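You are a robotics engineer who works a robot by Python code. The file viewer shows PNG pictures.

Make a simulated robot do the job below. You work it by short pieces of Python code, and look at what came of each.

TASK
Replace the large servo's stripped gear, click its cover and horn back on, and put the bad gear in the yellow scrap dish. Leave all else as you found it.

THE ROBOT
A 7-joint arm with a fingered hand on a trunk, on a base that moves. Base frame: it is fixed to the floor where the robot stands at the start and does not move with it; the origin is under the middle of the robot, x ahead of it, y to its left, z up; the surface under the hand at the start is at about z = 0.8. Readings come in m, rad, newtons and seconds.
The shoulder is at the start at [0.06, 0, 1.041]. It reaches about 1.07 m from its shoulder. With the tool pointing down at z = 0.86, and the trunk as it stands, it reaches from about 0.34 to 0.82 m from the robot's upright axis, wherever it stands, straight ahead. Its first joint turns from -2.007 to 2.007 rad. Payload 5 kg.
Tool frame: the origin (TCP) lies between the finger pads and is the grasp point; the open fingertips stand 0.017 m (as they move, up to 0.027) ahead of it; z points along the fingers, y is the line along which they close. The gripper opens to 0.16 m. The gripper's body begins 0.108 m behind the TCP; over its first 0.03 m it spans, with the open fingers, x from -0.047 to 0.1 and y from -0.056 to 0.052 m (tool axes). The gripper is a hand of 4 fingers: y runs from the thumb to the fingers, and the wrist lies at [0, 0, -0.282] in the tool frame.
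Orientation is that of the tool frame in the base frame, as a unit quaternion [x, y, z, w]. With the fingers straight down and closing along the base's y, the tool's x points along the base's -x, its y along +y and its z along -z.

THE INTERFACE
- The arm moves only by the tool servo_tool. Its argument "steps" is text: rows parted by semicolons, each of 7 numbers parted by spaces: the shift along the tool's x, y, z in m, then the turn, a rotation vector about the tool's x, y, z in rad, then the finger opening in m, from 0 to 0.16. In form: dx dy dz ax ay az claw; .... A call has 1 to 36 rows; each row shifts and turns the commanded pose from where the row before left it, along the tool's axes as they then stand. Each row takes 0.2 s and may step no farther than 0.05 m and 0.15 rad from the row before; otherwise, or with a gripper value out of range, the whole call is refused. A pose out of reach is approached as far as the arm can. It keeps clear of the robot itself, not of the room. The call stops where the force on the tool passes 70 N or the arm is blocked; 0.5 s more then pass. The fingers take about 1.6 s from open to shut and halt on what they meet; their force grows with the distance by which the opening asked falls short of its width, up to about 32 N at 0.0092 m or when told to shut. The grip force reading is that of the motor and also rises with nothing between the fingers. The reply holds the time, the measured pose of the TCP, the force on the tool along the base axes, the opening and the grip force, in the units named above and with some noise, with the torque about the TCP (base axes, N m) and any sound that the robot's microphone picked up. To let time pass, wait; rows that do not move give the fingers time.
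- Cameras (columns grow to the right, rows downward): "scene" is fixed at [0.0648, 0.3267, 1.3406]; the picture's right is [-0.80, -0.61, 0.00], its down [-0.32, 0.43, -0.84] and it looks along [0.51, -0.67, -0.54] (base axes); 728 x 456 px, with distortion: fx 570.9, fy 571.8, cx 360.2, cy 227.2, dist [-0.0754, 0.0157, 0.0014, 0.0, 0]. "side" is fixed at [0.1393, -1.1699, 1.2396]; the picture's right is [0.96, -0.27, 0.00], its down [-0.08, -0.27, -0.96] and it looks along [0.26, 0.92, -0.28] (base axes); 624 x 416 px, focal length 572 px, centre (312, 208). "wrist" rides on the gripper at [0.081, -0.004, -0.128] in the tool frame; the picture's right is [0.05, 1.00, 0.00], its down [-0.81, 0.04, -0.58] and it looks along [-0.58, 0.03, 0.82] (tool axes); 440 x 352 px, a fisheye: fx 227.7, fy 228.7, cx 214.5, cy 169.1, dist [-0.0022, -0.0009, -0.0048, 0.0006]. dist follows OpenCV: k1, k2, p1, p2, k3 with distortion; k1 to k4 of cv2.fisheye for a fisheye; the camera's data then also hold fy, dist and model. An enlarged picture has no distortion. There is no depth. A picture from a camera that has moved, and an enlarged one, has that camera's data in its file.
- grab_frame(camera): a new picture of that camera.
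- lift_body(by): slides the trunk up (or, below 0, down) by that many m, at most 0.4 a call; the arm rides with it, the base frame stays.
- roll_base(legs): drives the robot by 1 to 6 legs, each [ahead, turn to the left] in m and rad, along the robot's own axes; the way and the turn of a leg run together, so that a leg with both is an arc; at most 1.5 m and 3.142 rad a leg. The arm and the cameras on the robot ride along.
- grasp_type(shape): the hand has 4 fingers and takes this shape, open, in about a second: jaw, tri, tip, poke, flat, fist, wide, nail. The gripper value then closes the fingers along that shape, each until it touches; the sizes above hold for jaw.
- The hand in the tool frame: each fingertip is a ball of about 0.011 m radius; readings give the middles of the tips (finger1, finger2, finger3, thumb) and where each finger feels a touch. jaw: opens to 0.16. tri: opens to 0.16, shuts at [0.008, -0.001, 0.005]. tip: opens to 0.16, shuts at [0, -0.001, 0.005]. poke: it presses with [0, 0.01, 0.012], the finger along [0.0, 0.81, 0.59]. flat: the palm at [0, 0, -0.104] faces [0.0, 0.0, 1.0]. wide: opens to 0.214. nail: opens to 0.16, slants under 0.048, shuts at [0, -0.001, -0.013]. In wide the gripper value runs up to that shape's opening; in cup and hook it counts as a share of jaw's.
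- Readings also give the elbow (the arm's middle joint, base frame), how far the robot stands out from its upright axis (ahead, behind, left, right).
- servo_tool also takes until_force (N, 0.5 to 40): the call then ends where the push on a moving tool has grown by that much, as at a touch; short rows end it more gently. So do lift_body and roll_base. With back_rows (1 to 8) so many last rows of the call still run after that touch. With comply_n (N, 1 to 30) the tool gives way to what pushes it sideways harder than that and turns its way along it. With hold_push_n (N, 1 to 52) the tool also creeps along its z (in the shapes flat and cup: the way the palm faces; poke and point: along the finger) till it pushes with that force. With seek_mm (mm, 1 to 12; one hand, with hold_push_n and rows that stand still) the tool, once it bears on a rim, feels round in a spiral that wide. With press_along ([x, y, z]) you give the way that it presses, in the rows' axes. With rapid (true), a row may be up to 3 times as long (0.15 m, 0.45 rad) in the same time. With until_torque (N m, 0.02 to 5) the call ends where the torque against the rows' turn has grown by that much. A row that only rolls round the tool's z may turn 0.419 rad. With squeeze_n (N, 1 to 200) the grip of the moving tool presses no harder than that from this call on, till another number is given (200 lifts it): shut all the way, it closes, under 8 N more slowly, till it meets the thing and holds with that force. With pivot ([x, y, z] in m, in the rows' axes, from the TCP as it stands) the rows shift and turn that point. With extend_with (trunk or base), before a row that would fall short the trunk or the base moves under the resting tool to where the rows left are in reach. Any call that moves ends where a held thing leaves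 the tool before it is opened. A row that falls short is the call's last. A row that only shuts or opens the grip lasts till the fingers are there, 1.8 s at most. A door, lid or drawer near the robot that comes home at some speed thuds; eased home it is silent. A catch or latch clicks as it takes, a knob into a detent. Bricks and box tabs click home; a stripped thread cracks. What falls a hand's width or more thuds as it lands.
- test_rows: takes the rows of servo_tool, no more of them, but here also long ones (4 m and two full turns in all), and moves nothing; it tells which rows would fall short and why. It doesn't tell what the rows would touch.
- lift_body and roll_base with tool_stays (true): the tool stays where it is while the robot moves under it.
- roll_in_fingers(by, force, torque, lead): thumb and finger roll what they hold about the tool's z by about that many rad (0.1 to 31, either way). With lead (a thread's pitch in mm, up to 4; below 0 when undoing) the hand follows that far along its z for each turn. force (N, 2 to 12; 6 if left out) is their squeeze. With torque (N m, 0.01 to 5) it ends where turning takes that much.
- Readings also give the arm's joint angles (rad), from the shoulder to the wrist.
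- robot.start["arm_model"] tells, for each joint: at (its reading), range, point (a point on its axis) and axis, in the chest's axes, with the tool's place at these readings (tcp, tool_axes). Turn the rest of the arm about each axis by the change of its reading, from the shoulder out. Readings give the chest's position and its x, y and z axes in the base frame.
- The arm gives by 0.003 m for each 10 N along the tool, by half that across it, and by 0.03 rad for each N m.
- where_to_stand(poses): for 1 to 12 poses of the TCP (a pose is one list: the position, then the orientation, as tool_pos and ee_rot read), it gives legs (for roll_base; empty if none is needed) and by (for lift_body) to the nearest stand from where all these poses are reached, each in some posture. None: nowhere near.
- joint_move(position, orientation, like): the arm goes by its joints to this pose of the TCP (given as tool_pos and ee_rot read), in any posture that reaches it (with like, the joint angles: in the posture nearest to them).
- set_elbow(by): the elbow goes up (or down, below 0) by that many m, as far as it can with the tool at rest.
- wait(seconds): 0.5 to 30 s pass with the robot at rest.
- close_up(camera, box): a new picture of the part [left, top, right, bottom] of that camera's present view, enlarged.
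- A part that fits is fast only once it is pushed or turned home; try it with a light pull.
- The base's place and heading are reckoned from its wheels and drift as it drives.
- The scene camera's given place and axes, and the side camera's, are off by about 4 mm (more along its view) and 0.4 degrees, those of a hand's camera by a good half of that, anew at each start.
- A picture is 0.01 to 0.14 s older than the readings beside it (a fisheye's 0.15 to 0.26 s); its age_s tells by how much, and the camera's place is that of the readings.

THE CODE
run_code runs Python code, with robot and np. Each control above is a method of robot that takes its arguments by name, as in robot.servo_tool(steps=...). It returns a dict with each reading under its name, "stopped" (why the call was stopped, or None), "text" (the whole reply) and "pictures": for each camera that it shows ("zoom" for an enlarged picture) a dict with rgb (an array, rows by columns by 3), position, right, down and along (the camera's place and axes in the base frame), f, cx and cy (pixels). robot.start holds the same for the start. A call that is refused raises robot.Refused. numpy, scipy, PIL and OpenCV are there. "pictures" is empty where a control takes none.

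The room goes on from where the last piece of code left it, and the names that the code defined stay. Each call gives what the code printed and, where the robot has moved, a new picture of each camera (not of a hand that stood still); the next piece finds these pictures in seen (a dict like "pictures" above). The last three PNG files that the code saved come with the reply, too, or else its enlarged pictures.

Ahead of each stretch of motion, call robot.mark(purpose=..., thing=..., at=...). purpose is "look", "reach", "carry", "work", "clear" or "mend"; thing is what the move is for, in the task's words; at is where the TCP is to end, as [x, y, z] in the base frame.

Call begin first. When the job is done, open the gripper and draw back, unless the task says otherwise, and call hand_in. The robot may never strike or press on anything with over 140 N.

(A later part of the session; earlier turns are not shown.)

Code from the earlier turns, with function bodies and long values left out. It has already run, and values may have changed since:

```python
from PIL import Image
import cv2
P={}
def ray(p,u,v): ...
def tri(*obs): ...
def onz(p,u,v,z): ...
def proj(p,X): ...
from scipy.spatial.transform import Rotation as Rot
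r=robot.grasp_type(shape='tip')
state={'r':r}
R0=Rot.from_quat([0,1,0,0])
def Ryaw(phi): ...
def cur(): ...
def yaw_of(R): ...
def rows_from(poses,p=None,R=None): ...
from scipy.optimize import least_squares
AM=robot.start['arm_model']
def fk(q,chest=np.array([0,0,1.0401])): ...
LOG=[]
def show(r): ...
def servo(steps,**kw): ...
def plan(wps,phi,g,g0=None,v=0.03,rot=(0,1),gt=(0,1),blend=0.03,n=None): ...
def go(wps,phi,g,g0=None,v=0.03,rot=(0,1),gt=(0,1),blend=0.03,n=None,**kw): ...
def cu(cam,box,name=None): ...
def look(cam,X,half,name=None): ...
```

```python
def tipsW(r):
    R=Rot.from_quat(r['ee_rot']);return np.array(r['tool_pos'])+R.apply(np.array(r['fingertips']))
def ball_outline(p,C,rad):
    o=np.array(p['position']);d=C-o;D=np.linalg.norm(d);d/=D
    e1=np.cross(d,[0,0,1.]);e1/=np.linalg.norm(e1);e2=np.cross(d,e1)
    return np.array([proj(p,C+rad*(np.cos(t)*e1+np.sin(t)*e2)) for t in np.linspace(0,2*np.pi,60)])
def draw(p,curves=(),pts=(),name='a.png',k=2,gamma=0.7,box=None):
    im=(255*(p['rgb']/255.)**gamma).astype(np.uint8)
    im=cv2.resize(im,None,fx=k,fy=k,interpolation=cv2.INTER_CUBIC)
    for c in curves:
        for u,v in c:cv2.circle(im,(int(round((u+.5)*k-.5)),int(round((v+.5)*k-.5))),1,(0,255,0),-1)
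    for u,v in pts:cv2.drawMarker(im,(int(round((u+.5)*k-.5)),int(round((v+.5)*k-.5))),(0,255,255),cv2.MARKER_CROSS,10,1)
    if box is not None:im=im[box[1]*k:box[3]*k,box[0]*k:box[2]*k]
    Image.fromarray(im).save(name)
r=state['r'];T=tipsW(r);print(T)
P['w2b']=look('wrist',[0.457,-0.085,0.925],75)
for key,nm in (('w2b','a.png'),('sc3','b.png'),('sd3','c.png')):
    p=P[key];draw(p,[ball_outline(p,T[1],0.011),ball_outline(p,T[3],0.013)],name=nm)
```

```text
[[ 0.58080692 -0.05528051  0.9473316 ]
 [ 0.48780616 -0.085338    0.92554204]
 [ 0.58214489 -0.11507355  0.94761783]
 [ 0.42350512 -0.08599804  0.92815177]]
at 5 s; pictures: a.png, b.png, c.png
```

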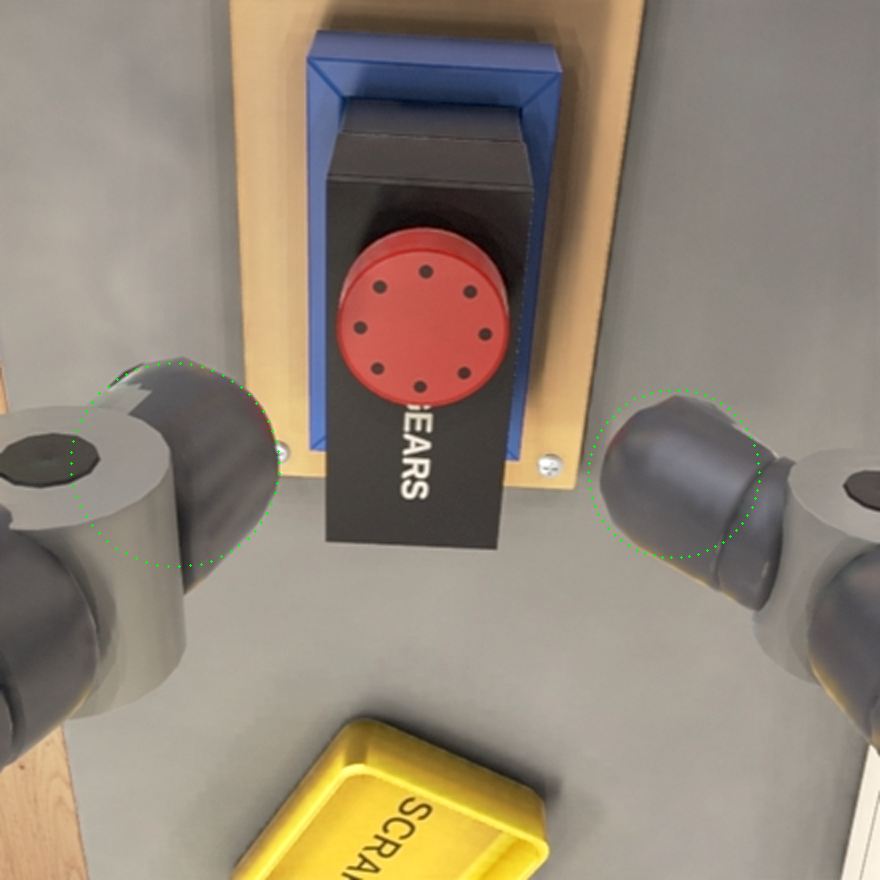

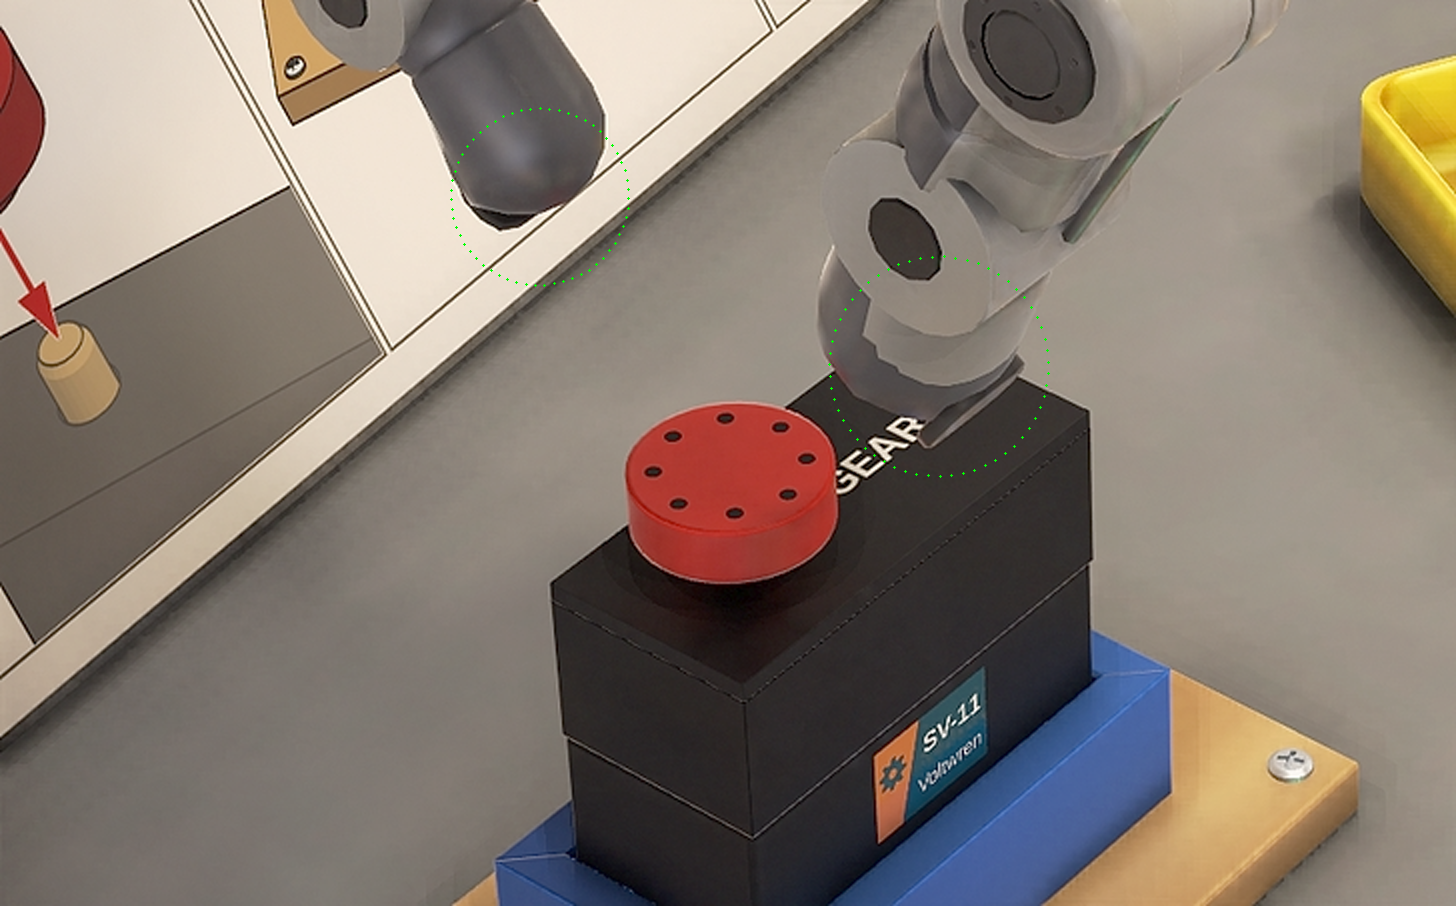

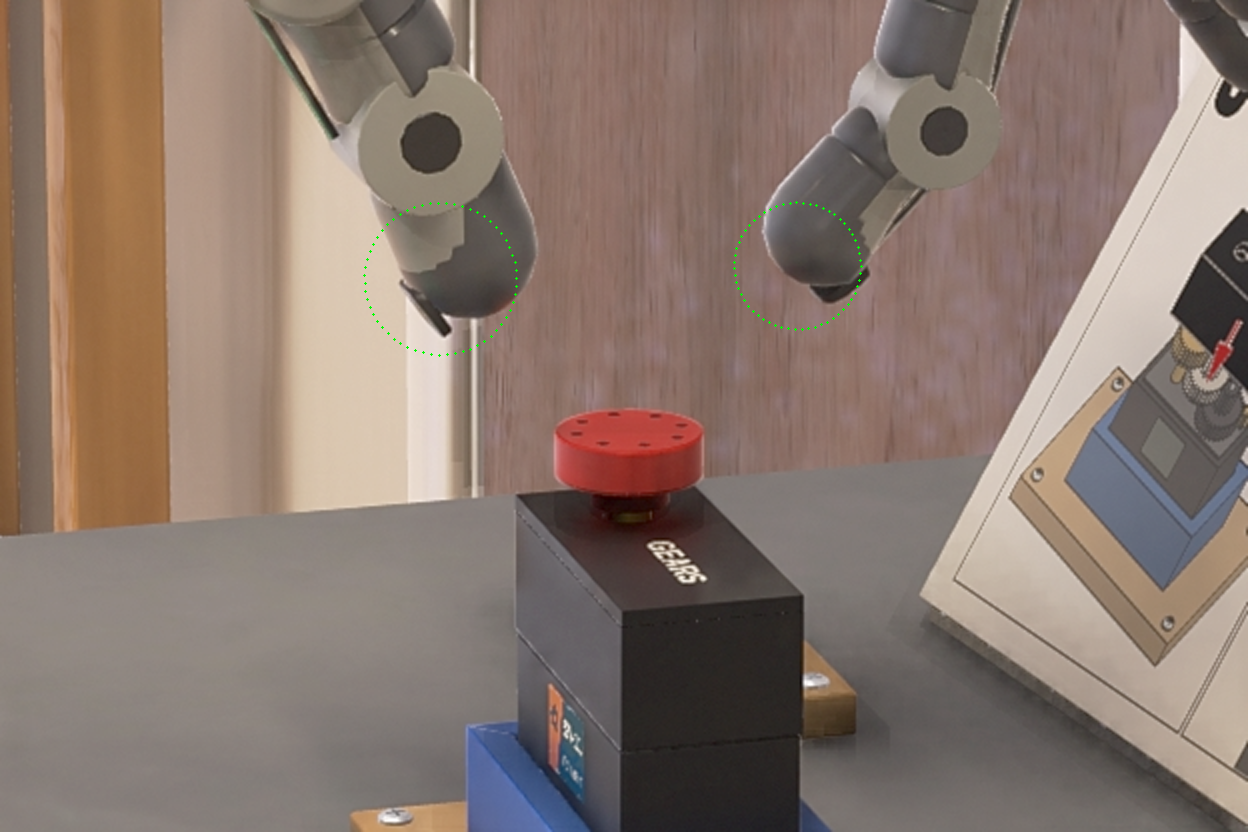

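```python
P['w2c']=look('wrist',[0.48,-0.01,0.815],60)
draw(P['w0_servo'],name='a.png',gamma=0.9);draw(P['w0_rack'],name='b.png',gamma=0.9);draw(P['w2c'],name='c.png',gamma=0.9)
for k in ('w0_servo','w0_rack','w2c','w2'):print(k,{a:b for a,b in P[k].items() if a not in('rgb','tool')})
```

```text
w0_servo {'position': array([ 0.4231, -0.2095,  1.1543]), 'right': array([-0.0537,  0.9986,  0.0014]), 'down': array([0.8146, 0.043 , 0.5784]), 'along': array([ 0.5775,  0.0322, -0.8157]), 'f': 627.7, 'cx': -49.8, 'cy': 606.2, 'age_s': 0.228}
w0_rack {'position': array([ 0.4231, -0.2095,  1.1543]), 'right': array([-0.0537,  0.9986,  0.0014]), 'down': array([0.8146, 0.043 , 0.5784]), 'along': array([ 0.5775,  0.0322, -0.8157]), 'f': 706.1, 'cx': -371.8, 'cy': 509.8, 'age_s': 0.228}
w2c {'position': array([ 0.4532, -0.0036,  1.0611]), 'right': array([ 9.985e-01,  5.530e-02, -4.000e-04]), 'down': array([ 0.0453, -0.8143,  0.5787]), 'along': array([ 0.0317, -0.5778, -0.8155]), 'f': 640.3, 'cx': 121.2, 'cy': 639.9, 'age_s': 0.247}
w2 {'position': array([ 0.4532, -0.0036,  1.0611]), 'right': array([ 9.985e-01,  5.530e-02, -4.000e-04]), 'down': array([ 0.0453, -0.8143,  0.5787]), 'along': array([ 0.0317, -0.5778, -0.8155]), 'f': 845.2, 'cx': 222.0, 'cy': 357.7, 'age_s': 0.247}
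at 5 s; pictures: a.png, b.png, c.png
```

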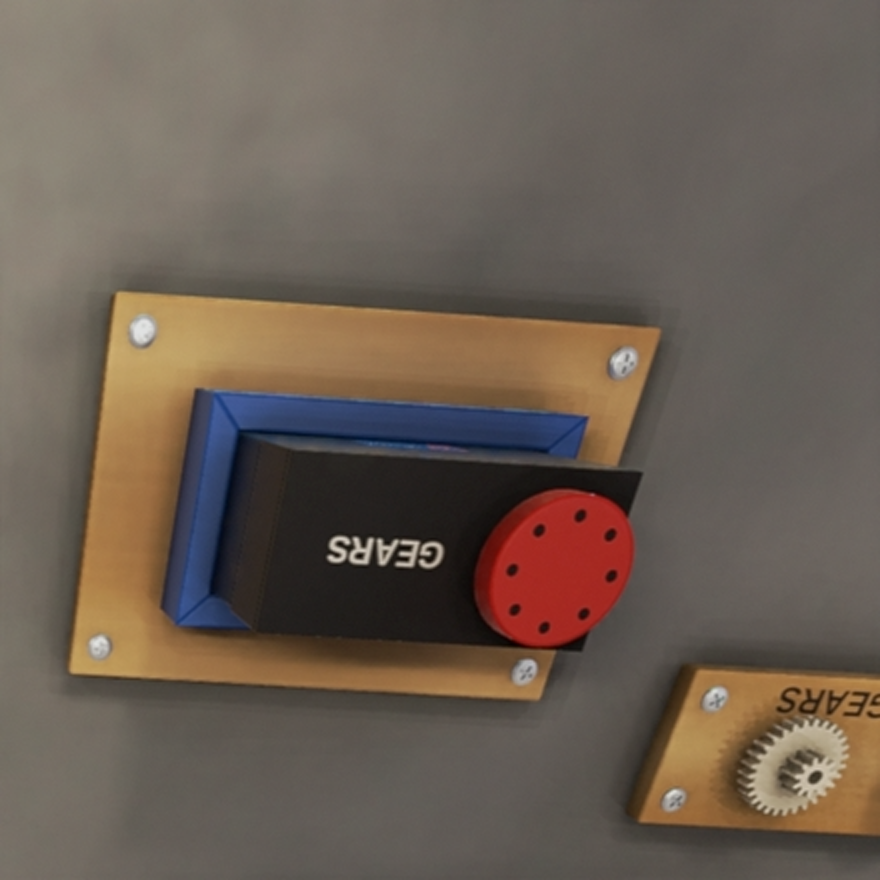

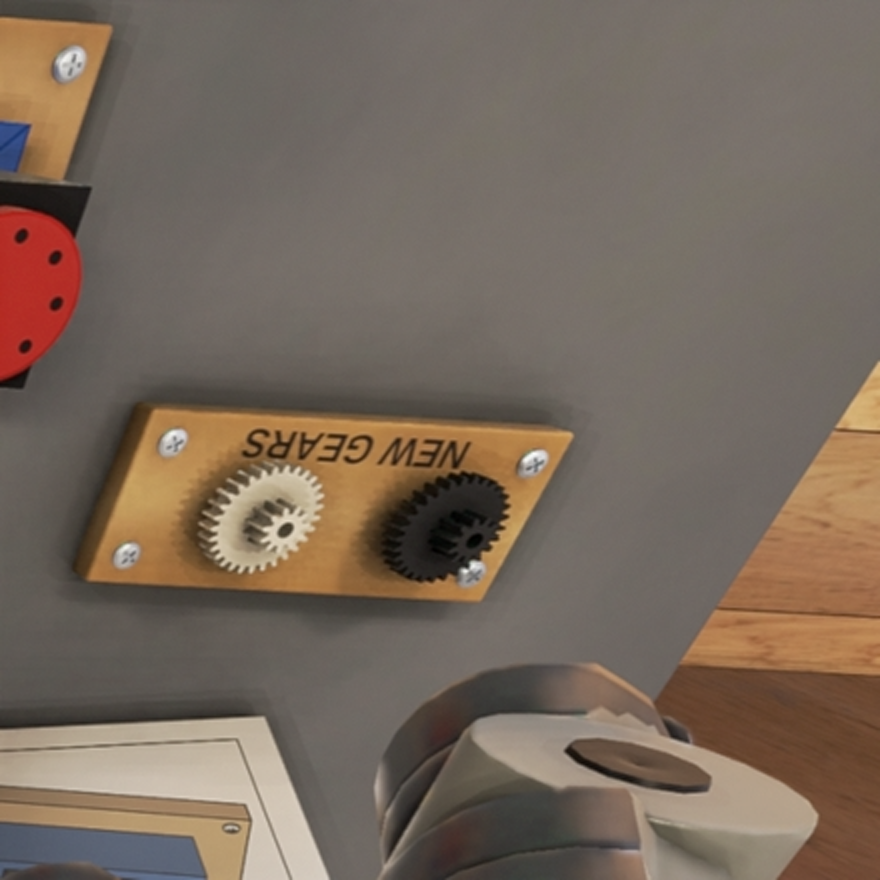

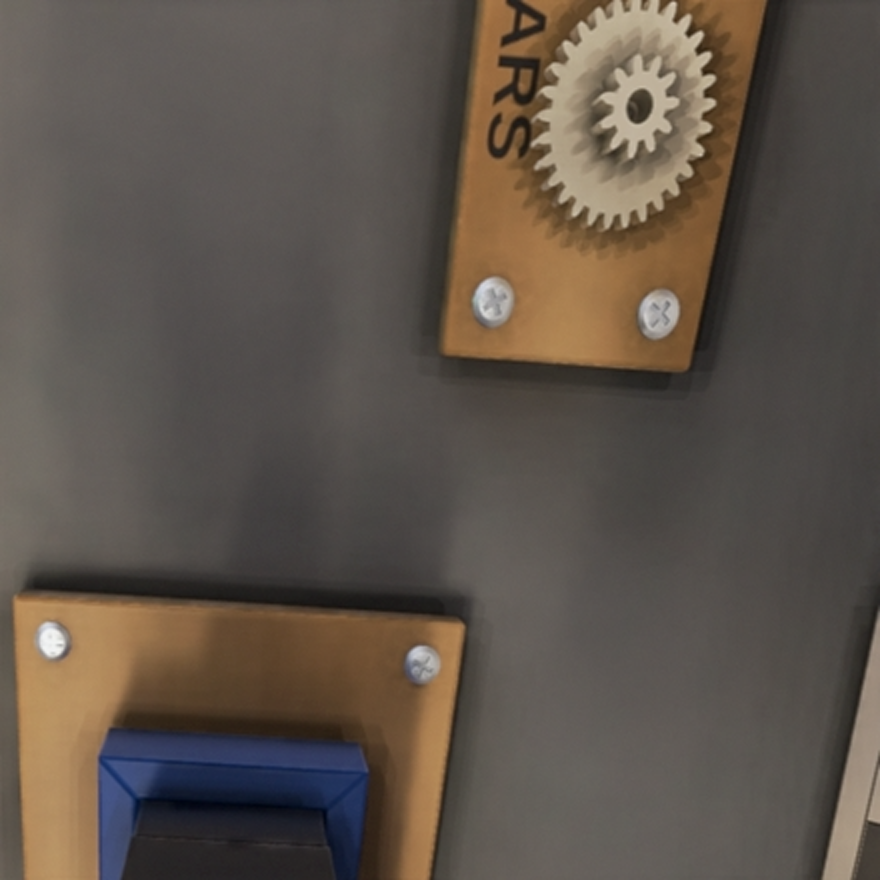

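```python
OBS=[]
def add(key,cam,pose,k,**pts):
    for n,(U,V) in pts.items():OBS.append((key,cam,pose,n,(U+.5)/k-.5,(V+.5)/k-.5))
add('w0_servo','wrist',0,2,Smm=(142.5,330.5),Smp=(623,362),Spm=(99,646),Spp=(524,672),Rmm=(714.5,698.5),Rpm=(674.5,800.5),Wn=(815,777),
    h0=(611,576),h1=(584,614),h2=(544,627),h3=(515,610),h4=(512,570),h5=(539,530),h6=(580,516),h7=(610,535),Cmp=(642,471),Cpp=(583,651),Cmm=(292,449),Cpm=(254,631))
add('w0_rack','wrist',0,2,Rmm=(173,442),Rpm=(126,555),Rmp=(533,463),Rpp=(471,573),Wn=(286,529),Bn=(474,540),Smp=(70,64))
add('w2c','wrist',1,2,Rmm=(494,301),Rpm=(659,313),Wn=(639,105),Smp=(52,640),Spp=(422,664))
add('w2b','wrist',1,2,Spm=(550,465),h0=(426,271),h1=(470,291),h2=(485,334),h3=(464,373),h4=(420,386),h5=(377,368),h6=(360,327),h7=(379,287),Cpm=(497,548),Cmm=(326,541),Cmp=(328,181),Cpp=(532,192))
add('sc3','scene',None,2,h0=(678,504),h1=(653,471),h2=(672,436),h3=(725,418),h4=(780,427),h5=(806,458),h6=(788,494),h7=(735,513),Cpp=(552,582),Cmm=(1089,410),Cmp=(744,687),Smm=(1291,762))
add('sc2','scene',None,1,Rmm=(536,147),Rpm=(466,103),Rmp=(263,363),Rpp=(193,310),Wn=(427,118),Bn=(285,225),Spp=(690,40))
add('sc1','scene',None,1,Spp=(95,437),Cpm=(406,30))
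add('sd3','side',None,2,Cmp=(515,495),Cmm=(623,611),Cpm=(803,596),Smp=(395,815),Rpm=(815,680))
add('sd1','side',None,1,Smm=(239,361),Spm=(428,341),Cpp=(310,84))
CAL={'scene':np.zeros(6),'side':np.zeros(6),'wrist':np.zeros(6)}
def camof(p):
    if np.allclose(p['position'],[0.0648,0.3267,1.3406],atol=0.01):return 'scene'
    if np.allclose(p['position'],[0.1393,-1.1699,1.2396],atol=0.01):return 'side'
    return 'wrist'
def corr(p,c=None):
    if c is None:c=CAL[camof(p)]
    M=np.array([p['right'],p['down'],p['along']]).T
    U,_,Vt=np.linalg.svd(M);M=U@Vt
    q=dict(p);q['position']=np.array(p['position'])+M@c[:3]
    M2=M@Rot.from_rotvec(c[3:]).as_matrix()
    q['right'],q['down'],q['along']=M2.T
    return q
def BA(verbose=True):
    names=sorted({o[3] for o in OBS});poses=sorted({o[2] for o in OBS if o[2] is not None})
    X0=np.array([tri(*[(P[o[0]],o[4],o[5]) for o in OBS if o[3]==n])[0] for n in names])
    def unpack(x):
        cal={'scene':x[:6],'side':x[6:12],'wrist':x[12:18]};pe=x[18:18+6*len(poses)].reshape(-1,6);X=x[18+6*len(poses):].reshape(-1,3)
        return cal,pe,X
    def f(x):
        cal,pe,X=unpack(x);res=[];cache={}
        for key,cam,pose,n,u,v in OBS:
            if key not in cache:cache[key]=corr(P[key],cal[cam]+(pe[poses.index(pose)] if pose is not None else 0))
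            res+=list((proj(cache[key],X[names.index(n)])-[u,v])/0.7)
        sg=np.r_[[.003,.003,.005],[.005]*3]
        return np.r_[res,cal['scene']/sg,cal['side']/sg,cal['wrist']/(sg*0.55),(pe/np.r_[[.0002]*3,[.0007]*3]).ravel()]
    s=least_squares(f,np.r_[np.zeros(18+6*len(poses)),X0.ravel()],x_scale=0.001,loss='soft_l1',f_scale=2)
    cal,pe,X=unpack(s.x);CAL.update(cal)
    sd=np.sqrt(np.diag(np.linalg.inv(s.jac.T@s.jac)))
    res=s.fun[:2*len(OBS)].reshape(-1,2)*0.7
    if verbose:
        print('rms px',np.sqrt((res**2).mean()))
        for o,e in zip(OBS,res):
            if np.abs(e).max()>1.5:print('big',o[0],o[3],e.round(1))
        for k in cal:print(k,(cal[k]*1000).round(1))
        print('sd',(sd[:18]*1000).round(1),(sd[-3:]*1000).round(2))
    return dict(zip(names,X))
X=BA()
for n in X:print(n,X[n].round(4))
H=np.mean([X['h%d'%i] for i in range(8)],0);print('horn',H)
for key,nm in (('w2b','a.png'),('sc3','b.png'),('sd3','c.png')):
    p=corr(P[key]);draw(p,[ball_outline(p,T[1],0.011),ball_outline(p,T[3],0.013)],name=nm)
```

```text
rms px 0.42257924101855343
big w0_servo Cpp [-2.2  0.2]
big sd1 Cpp [-2.9 -1.4]
scene [ 0.9  1.9  2.2 -5.6 -0.3  2.7]
side [-0.2  1.9 -1.9 -1.6 -3.1 -2.9]
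wrist [ 0.6  0.7 -2.4 -2.3 -1.6  0. ]
sd [1.8 2.3 3.  3.  2.3 2.  2.2 2.5 4.  2.3 1.8 2.9 0.5 1.1 1.7 1.6 1.6 1.7] [0.45 0.38 2.07]
Bn [0.5051 0.0729 0.8314]
Cmm [ 0.4387 -0.1335  0.8781]
Cmp [ 0.4386 -0.0655  0.8777]
Cpm [ 0.4705 -0.1335  0.8779]
Cpp [ 0.4709 -0.0658  0.8776]
Rmm [0.4919 0.0076 0.812 ]
Rmp [0.492  0.0938 0.8118]
Rpm [0.5181 0.0076 0.8119]
Rpp [0.5181 0.0938 0.8118]
Smm [ 0.4216 -0.1547  0.812 ]
Smp [ 0.4217 -0.0442  0.8117]
Spm [ 0.4875 -0.1546  0.8122]
Spp [ 0.488  -0.0444  0.8117]
Wn [0.505  0.0288 0.8315]
h0 [ 0.4548 -0.0728  0.8936]
h1 [ 0.4615 -0.0756  0.8938]
h2 [ 0.4642 -0.0824  0.8938]
h3 [ 0.4614 -0.0891  0.8938]
h4 [ 0.4547 -0.0919  0.8937]
h5 [ 0.448  -0.0891  0.8938]
h6 [ 0.4452 -0.0824  0.8937]
h7 [ 0.448  -0.0757  0.8937]
horn [ 0.45471834 -0.08236541  0.89375709]
at 5 s; pictures: a.png, b.png, c.png
```

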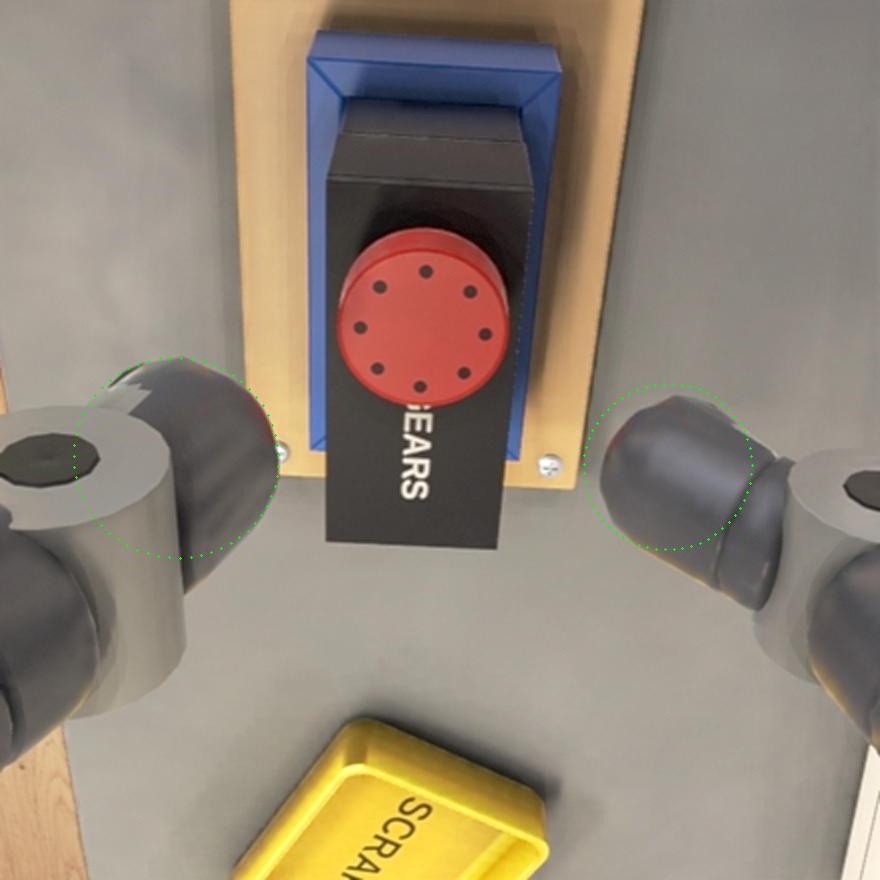

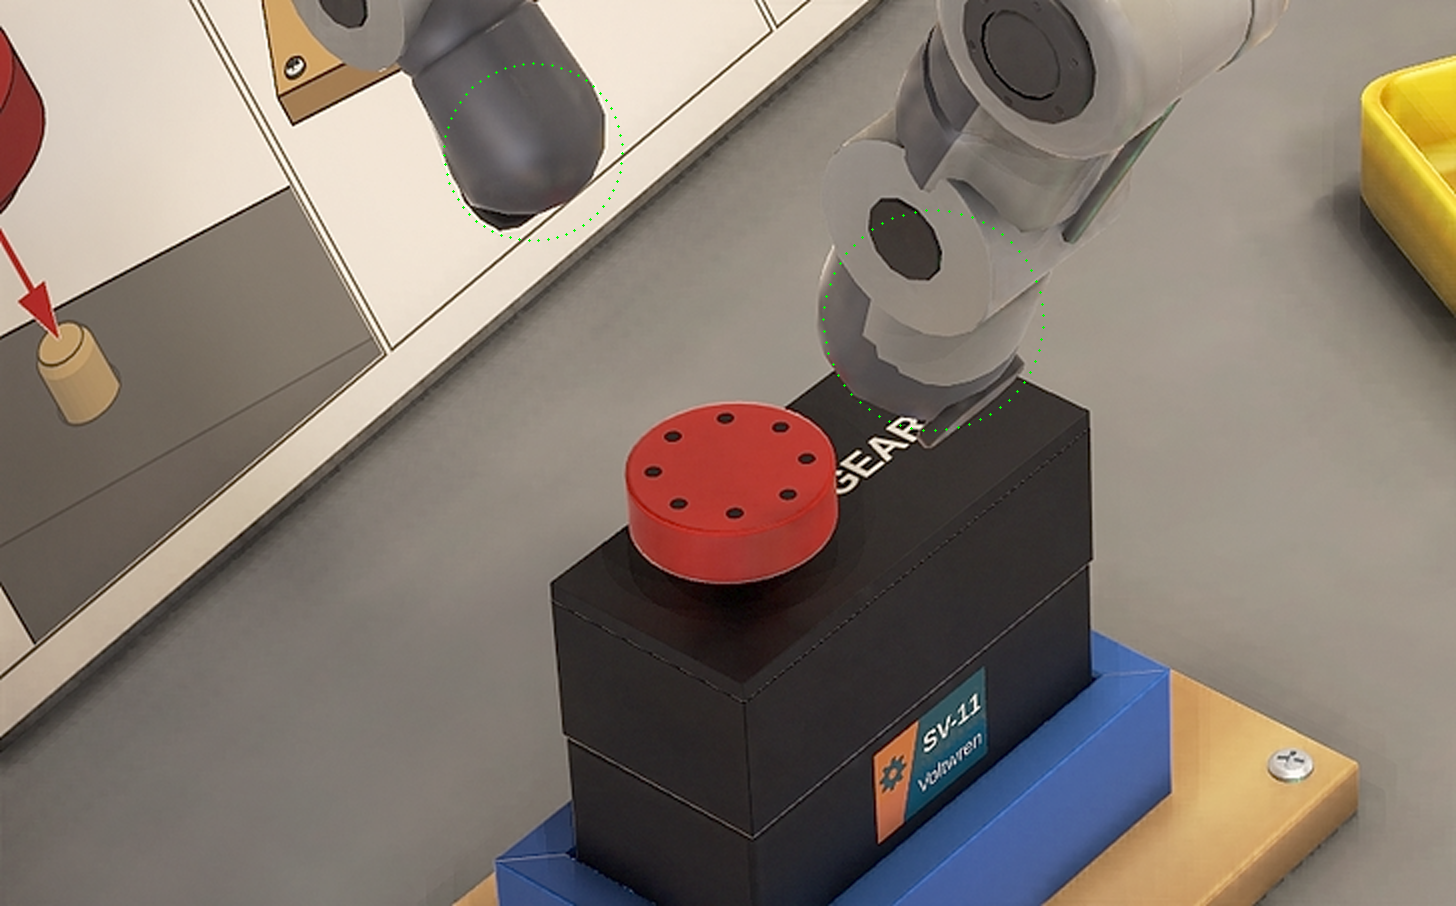

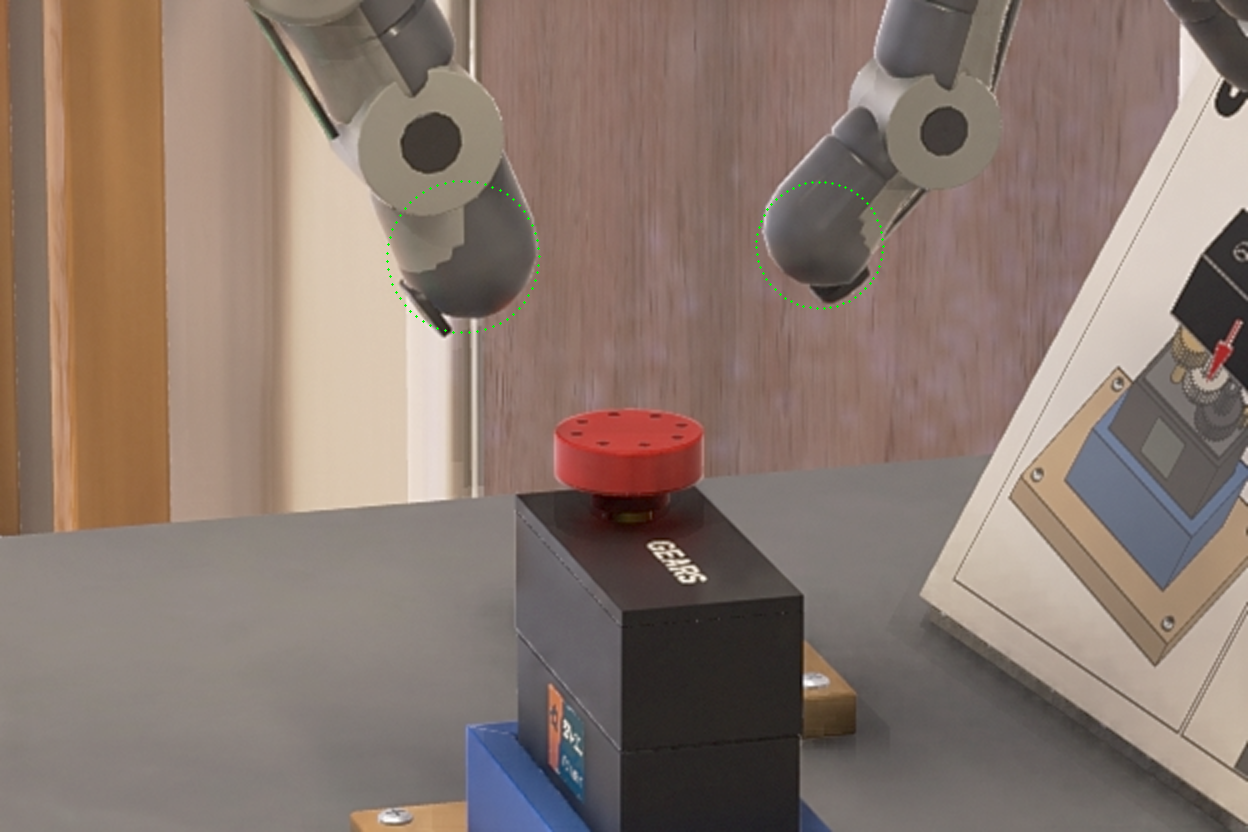

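```python
G=np.array([0,-0.0005,0.0053])
def Rg(phi,tilt=-0.046):return Ryaw(phi)*Rot.from_rotvec([tilt,0,0])
def pinch():
    p,R=cur();return p+R.apply(G)
def gop(wps,phi,g,tilt=-0.046,**kw):
    Q=Rg(phi,tilt);r=go([np.array(w,float)-Q.apply(G) for w in wps],Q,g,**kw);print('  pinch',pinch().round(4));return r
def trio(X,tag,hw=45,hs=38,hd=35):
    P[tag+'w']=look('wrist',X,hw,'a.png');P[tag+'s']=look('scene',X,hs,'b.png');P[tag+'d']=look('side',X,hd,'c.png')
gop([[0.4547,-0.0824,0.905],[0.4547,-0.0824,0.890]],90,0.036,g0=0.042,v=0.012,rot=(0,0.6))
trio([0.4547,-0.0824,0.89],'h1')
```

```text
t 6.2 stop None pos [0.4552, -0.0805, 0.8951] yaw 90.17 z-axis [ 0.041   0.0042 -0.9992] F [0.0, -0.2, -0.3] M [-0.03, 0.04, -0.01] gap 0.0356 gf 0.1
  tips [[0.03, 0.1235, -0.015], [0.0002, 0.0289, 0.0072], [-0.0298, 0.1245, -0.0152], [0.0004, -0.031, 0.0039]]
  > joints allow a turn about the tool's z of: [3.491, -2.618]
  pinch [ 0.4549 -0.0805  0.8898]
at 6 s; pictures: scene, wrist, side, a.png, b.png, c.png
```

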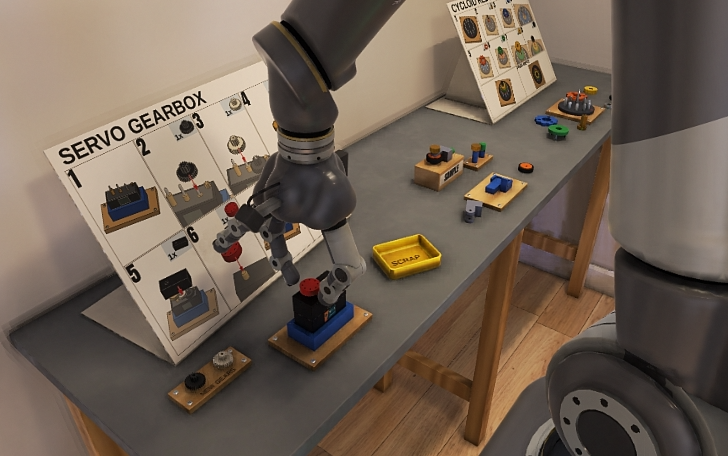

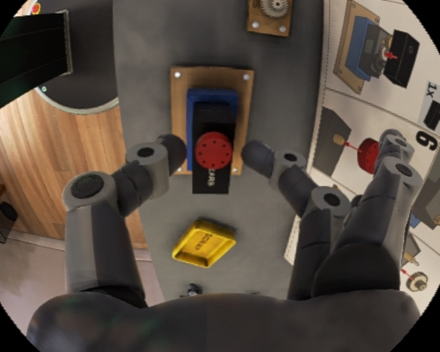

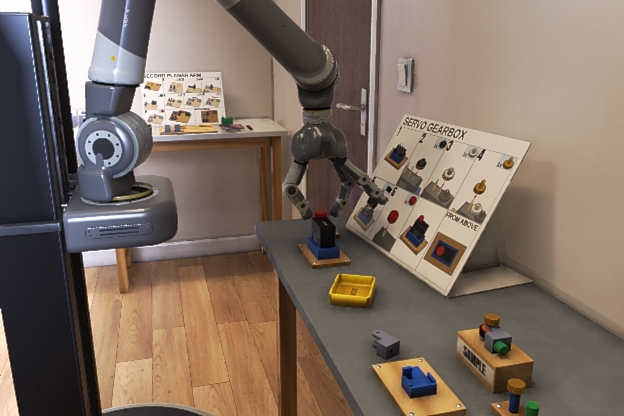

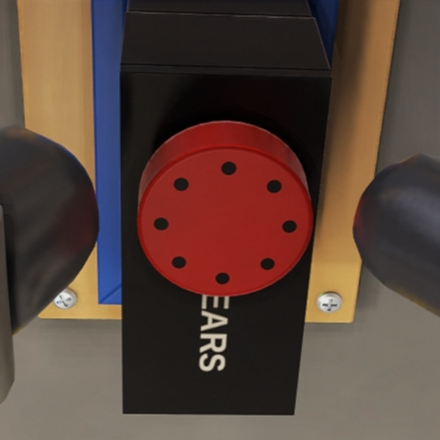

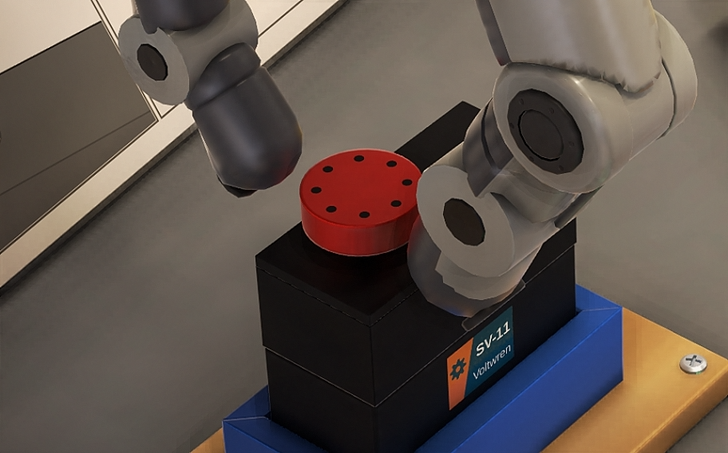

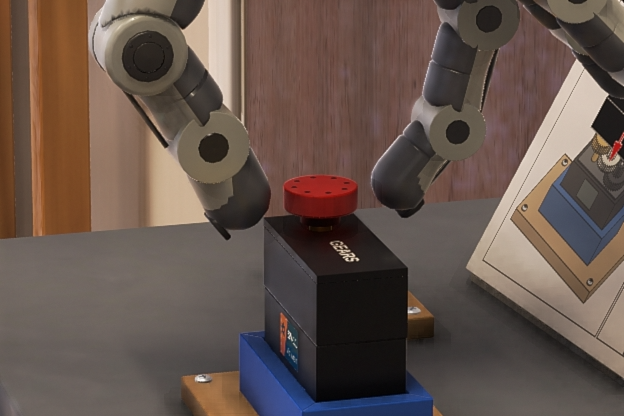

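```python
def rel(ds,g,**kw):
    # ds: list of world shifts, g: opening or list
    p,R=cur();gs=g if hasattr(g,'__len__') else [g]*len(ds)
    r=servo('; '.join(' '.join('%.5f'%v for v in [*R.inv().apply(d),0,0,0,gg]) for d,gg in zip(ds,gs)),**kw);print('  pinch',pinch().round(4));return r
def darkc(p,U,V,rad=9):
    g=p['rgb'][...,0].astype(float);u,v=int(round(U)),int(round(V))
    w=g[v-rad:v+rad+1,u-rad:u+rad+1];t=(np.median(w)+w.min())/2;m=np.clip(t-w,0,None)
    yy,xx=np.mgrid[-rad:rad+1,-rad:rad+1];return (u+(m*xx).sum()/m.sum(),v+(m*yy).sum()/m.sum())
hs={'h%d'%i:darkc(P['h1w'],*q,11) for i,q in enumerate([(229,168),(274,186),(289,226),(267,264),(222,278),(179,262),(161,224),(181,184)])}
add('h1w','wrist',2,1,**hs,Smm=(65,298),Spm=(329,302),Cmm=(123,413),Cpm=(294,414.5))
X=BA();H=np.mean([X['h%d'%i] for i in range(8)],0);print('horn',H)
d=np.array([H[0],H[1],0.8888])-pinch();print(d)
rel([d/2,d/2],[0.033,0.031])
```

```text
rms px 0.45635488912774097
big w0_servo Cpp [-2.3  0.2]
big sd1 Cpp [-2.8 -1.6]
scene [ 1.9  1.  -1.9 -5.7 -0.8  5.8]
side [-0.8  4.1 -6.4  1.  -3.  -4.5]
wrist [-0.3  1.1 -5.4 -5.5 -0.6  0.8]
sd [1.8 2.2 3.1 2.8 2.3 2.  2.2 2.8 4.3 2.4 1.8 2.8 0.5 1.2 1.9 1.5 1.5 1.7] [0.44 0.37 2.22]
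horn [ 0.45441616 -0.08213223  0.89479329]
[-0.0005016  -0.00165586 -0.00098401]
t 7.1 stop None pos [0.4536, -0.0838, 0.8952] yaw 90.33 z-axis [ 0.0453  0.0055 -0.999 ] F [-0.1, -0.6, 0.4] M [0.0, 0.01, -0.03] gap 0.0312 gf 0.0
  tips [[0.0303, 0.1244, -0.0139], [0.0002, 0.0265, 0.0061], [-0.0301, 0.1246, -0.0139], [0.0005, -0.0287, 0.0044]]
  > joints allow a turn about the tool's z of: [3.491, -2.618]
  pinch [ 0.4533 -0.0838  0.8899]
at 7 s; pictures: scene, wrist, side
```

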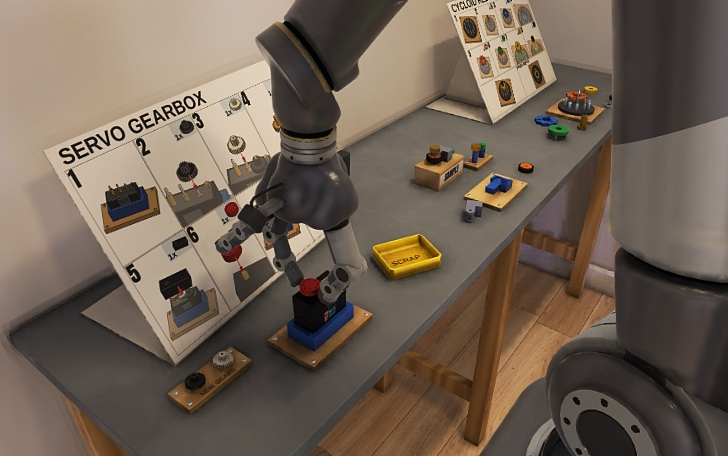

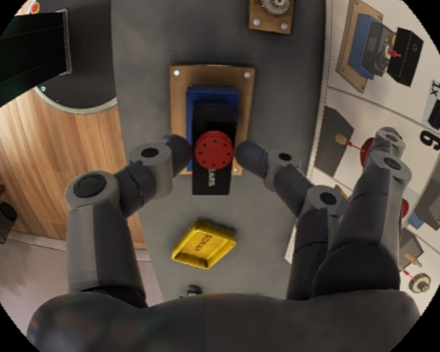

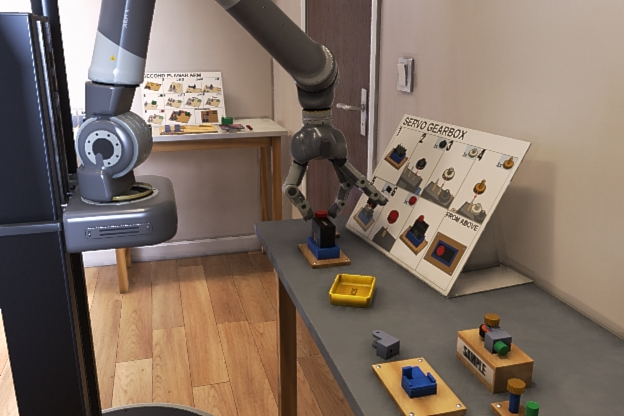

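```python
# replay commanded pose
def compose(cp,cR,p0,R0_,p1,R1):
    d=R0_.inv().apply(p1-p0);return cp+cR.apply(d),cR*(R0_.inv()*R1)
cp,cR=np.array([0.505,-0.205,1.025]),R0
m=lambda r:(np.array(r['tool_pos']),Rot.from_quat(r['ee_rot']))
cp,cR=compose(cp,cR,np.array([0.505,-0.2042,1.0259]),Rot.from_quat([0,1,0,-0.001]),np.array([0.457,-0.085,0.932]),Ryaw(90));print(cp,yaw_of(cR),cR.apply([0,0,1]));CM=[(cp,cR)]
cp,cR=compose(cp,cR,*m(LOG[0]),np.array([0.4547,-0.0824,0.890])-Rg(90).apply(G),Rg(90));print(cp,yaw_of(cR),cR.apply([0,0,1]));CM.append((cp,cR))
cp,cR=compose(cp,cR,*m(LOG[1]),m(LOG[1])[0]+d,m(LOG[1])[1]);print(cp,yaw_of(cR),cR.apply([0,0,1]));CM.append((cp,cR))
for r_ in LOG:print(r_['tool_pos'],r_['joint angles'],r_['chest position'],r_['robot x, y, heading'])
trio([0.4547,-0.0824,0.89],'h2')
print(P['h1w']['position'],P['h2w']['position'],P['h1w']['along'],P['h2w']['along'],P['h1w']['cx'],P['h2w']['cx'],P['h1w']['cy'],P['h2w']['cy'],P['h1w']['f'],P['h2w']['f'])
for i in range(3):
    f=robot.grab_frame(camera='wrist');print(f.keys(),f['pictures']['wrist']['position'])
```

```text
[ 0.4571879  -0.0858      0.93100419] 90.0 [ 0.002     0.       -0.999998]
[ 0.4546858  -0.08213335  0.89412526] 90.32785423926234 [ 0.046572    0.0011568  -0.99891427]
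[ 0.45418481 -0.08379059  0.89314327] 90.32785423926234 [ 0.046572    0.0011568  -0.99891427]
[0.4575, -0.086, 0.9322] [0.297, 0.086, 0.089, 2.145, -0.298, 1.066, -0.49] [0.0002, -0.0001, 1.0401] [0.0022, 0.0, -0.001]
[0.4552, -0.0805, 0.8951] [0.297, 0.108, 0.089, 2.229, -0.229, 0.888, -0.442] [0.0004, -0.0002, 1.0401] [0.0022, 0.0, -0.001]
[0.4536, -0.0838, 0.8952] [0.3, 0.108, 0.086, 2.232, -0.225, 0.883, -0.449] [0.0001, -0.0001, 1.0401] [0.0022, 0.0, -0.001]
[ 0.446  -0.0018  1.0232] [ 0.4444 -0.0047  1.0237] [ 0.0628 -0.573  -0.8171] [ 0.0642 -0.5731 -0.817 ] 227.2 217.3 294.9 314.4 1072.0 1069.0
dict_keys(['stopped', 'text', 'taken', 'pictures']) [ 0.4444 -0.0047  1.0237]
dict_keys(['stopped', 'text', 'taken', 'pictures']) [ 0.4444 -0.0047  1.0237]
dict_keys(['stopped', 'text', 'taken', 'pictures']) [ 0.4444 -0.0047  1.0237]
at 7 s; pictures: a.png, b.png, c.png
```

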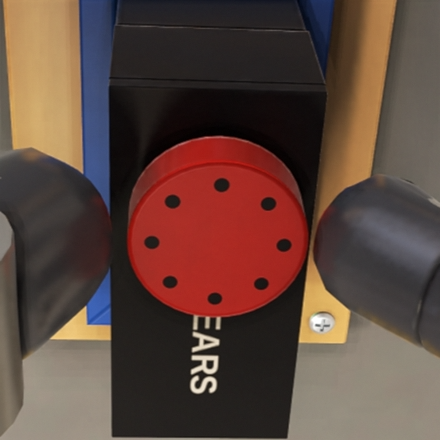

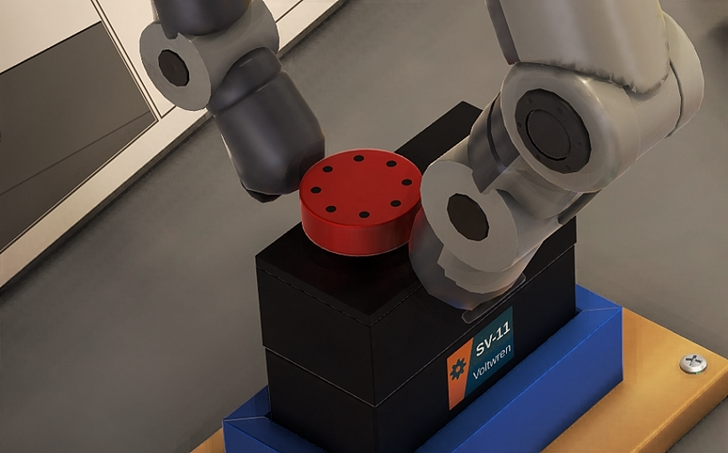

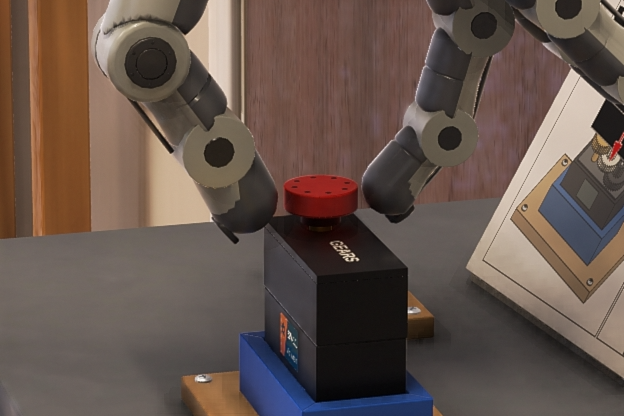

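```python
state['cmd']=(cp,cR)
def meas():return m(state['r'])
def cur():return state['cmd']
def apply_rows(steps,p,R):
    for row in steps.split(';'):
        v=np.array(row.split(),float);p=p+R.apply(v[:3]);R=R*Rot.from_rotvec(v[3:6])
    return p,R
def servo(steps,**kw):
    r=robot.servo_tool(steps=steps,**kw);state['r']=r;LOG.append(r);show(r)
    state['cmd']=apply_rows(steps,*cur());state['g']=float(steps.split()[-1])
    if r['stopped'] or 'hold_push_n' in kw or 'comply_n' in kw:print('  !! command pose needs resync')
    r['cmd']=state['cmd']
    print('  meas-cmd mm',((meas()[0]-cur()[0])*1000).round(1),'mrad',((meas()[1]*cur()[1].inv()).as_rotvec()*1000).round(0))
    return r
rel([[0.0006,0.0013,0],[0,0,0],[0,0,0],[0,0,0]],[0.028,0,0,0],squeeze_n=22)
trio([0.4547,-0.0824,0.89],'h3')
```

```text
t 8.8 stop None pos [0.4547, -0.0825, 0.8941] yaw 90.33 z-axis [ 0.0453  0.0055 -0.999 ] F [-0.6, 0.3, -0.5] M [0.0, 0.02, 0.01] gap 0.0238 gf 22.2
  tips [[0.0295, 0.1034, 0.0014], [0.0002, 0.0206, 0.0045], [-0.0302, 0.104, 0.0014], [0.0002, -0.0234, 0.0035]]
  > mean force: [0.23, -0.5, -0.13]
  > touch: [-, [0.0007, 0.0121, 0.0045], -, [0.0013, -0.0135, 0.0033]]
  > joints allow a turn about the tool's z of: [3.491, -2.618]
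  meas-cmd mm [-0.1 -0.   1. ] mrad [4. 1. 0.]
  pinch [ 0.4545 -0.0825  0.8878]
at 9 s; pictures: scene, wrist, side, a.png, b.png, c.png
```

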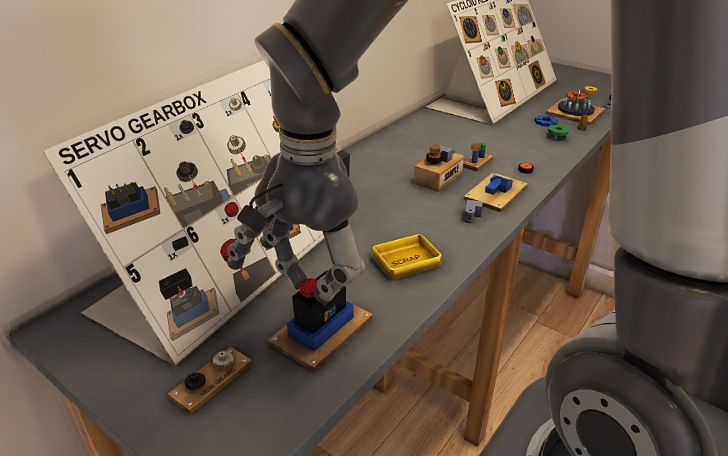

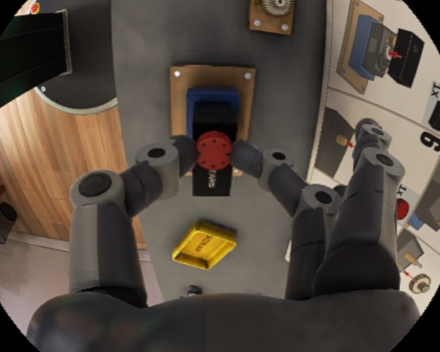

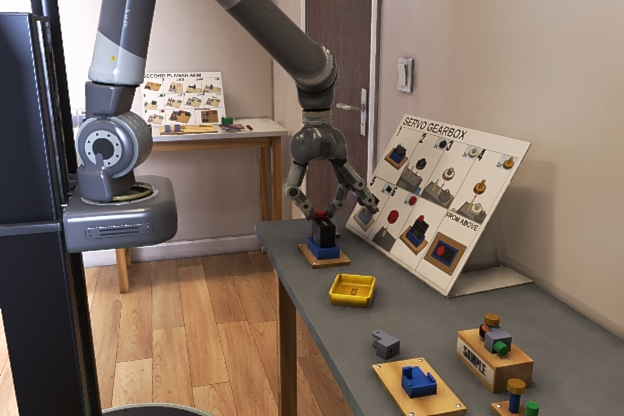

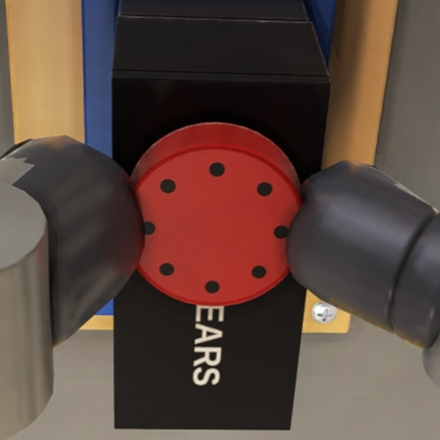

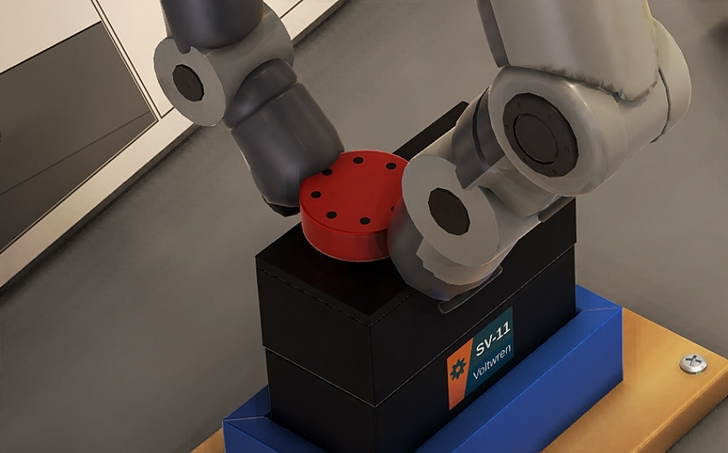

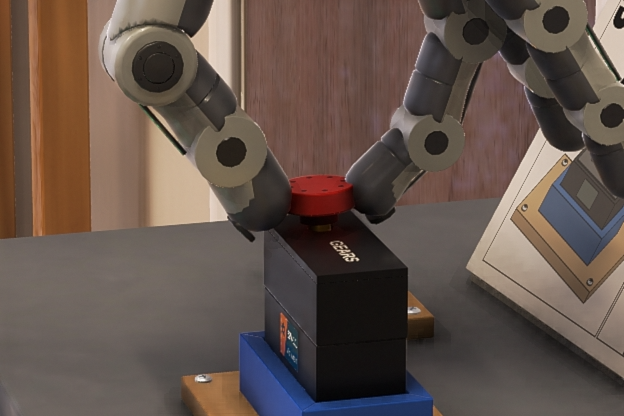

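```python
def hornfit(obs,x0):
    ang=np.radians(90-45*np.arange(8));L=0.0095*np.c_[np.cos(ang),np.sin(ang),0*ang]
    def f(x):
        W=x[:3]+Rot.from_rotvec(x[3:]).apply(L)
        return np.concatenate([proj(p,W[i])-np.array(uv) for p,i,uv in obs])
    s=least_squares(f,np.r_[x0,0,0,0],x_scale=[.001]*3+[.1]*3);return s.x,np.sqrt((s.fun**2).mean())
ps=corr(P['h3s']);pw=corr(P['h3w'])
ow=[(pw,i,darkc(pw,*q,10)) for i,q in {0:(217,169),1:(264,189),3:(259,272),4:(212,287),5:(167,269),7:(168,186)}.items()]
os_=[(ps,i,darkc(ps,*q,7)) for i,q in {0:(331,215),1:(316,194),3:(360,160),4:(391,165),7:(365,220)}.items()]
print(hornfit(ow+os_,H));print(hornfit(os_,H));print(hornfit(ow,H));print(H)
P['z1']=look('side',[0.4547,-0.0824,0.886],14,'a.png');P['z2']=look('scene',[0.4547,-0.0824,0.886],20,'b.png')
draw(P['z1'],name='a.png',gamma=0.55);draw(P['z2'],name='b.png',gamma=0.55)
```

```text
(array([ 0.4535429 , -0.08213759,  0.89490618, -0.08028249, -0.01734254,
        0.0028269 ]), np.float64(2.5928198055251306))
(array([ 0.45010465, -0.0775212 ,  0.89859535, -0.04514169, -0.04302214,
        0.00851814]), np.float64(0.03020406722185591))
(array([ 0.45327804, -0.08110835,  0.89727948, -0.05019282, -0.03906884,
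        0.00688317]), np.float64(0.015745325619684163))
[ 0.45441616 -0.08213223  0.89479329]
at 9 s; pictures: a.png, b.png
```

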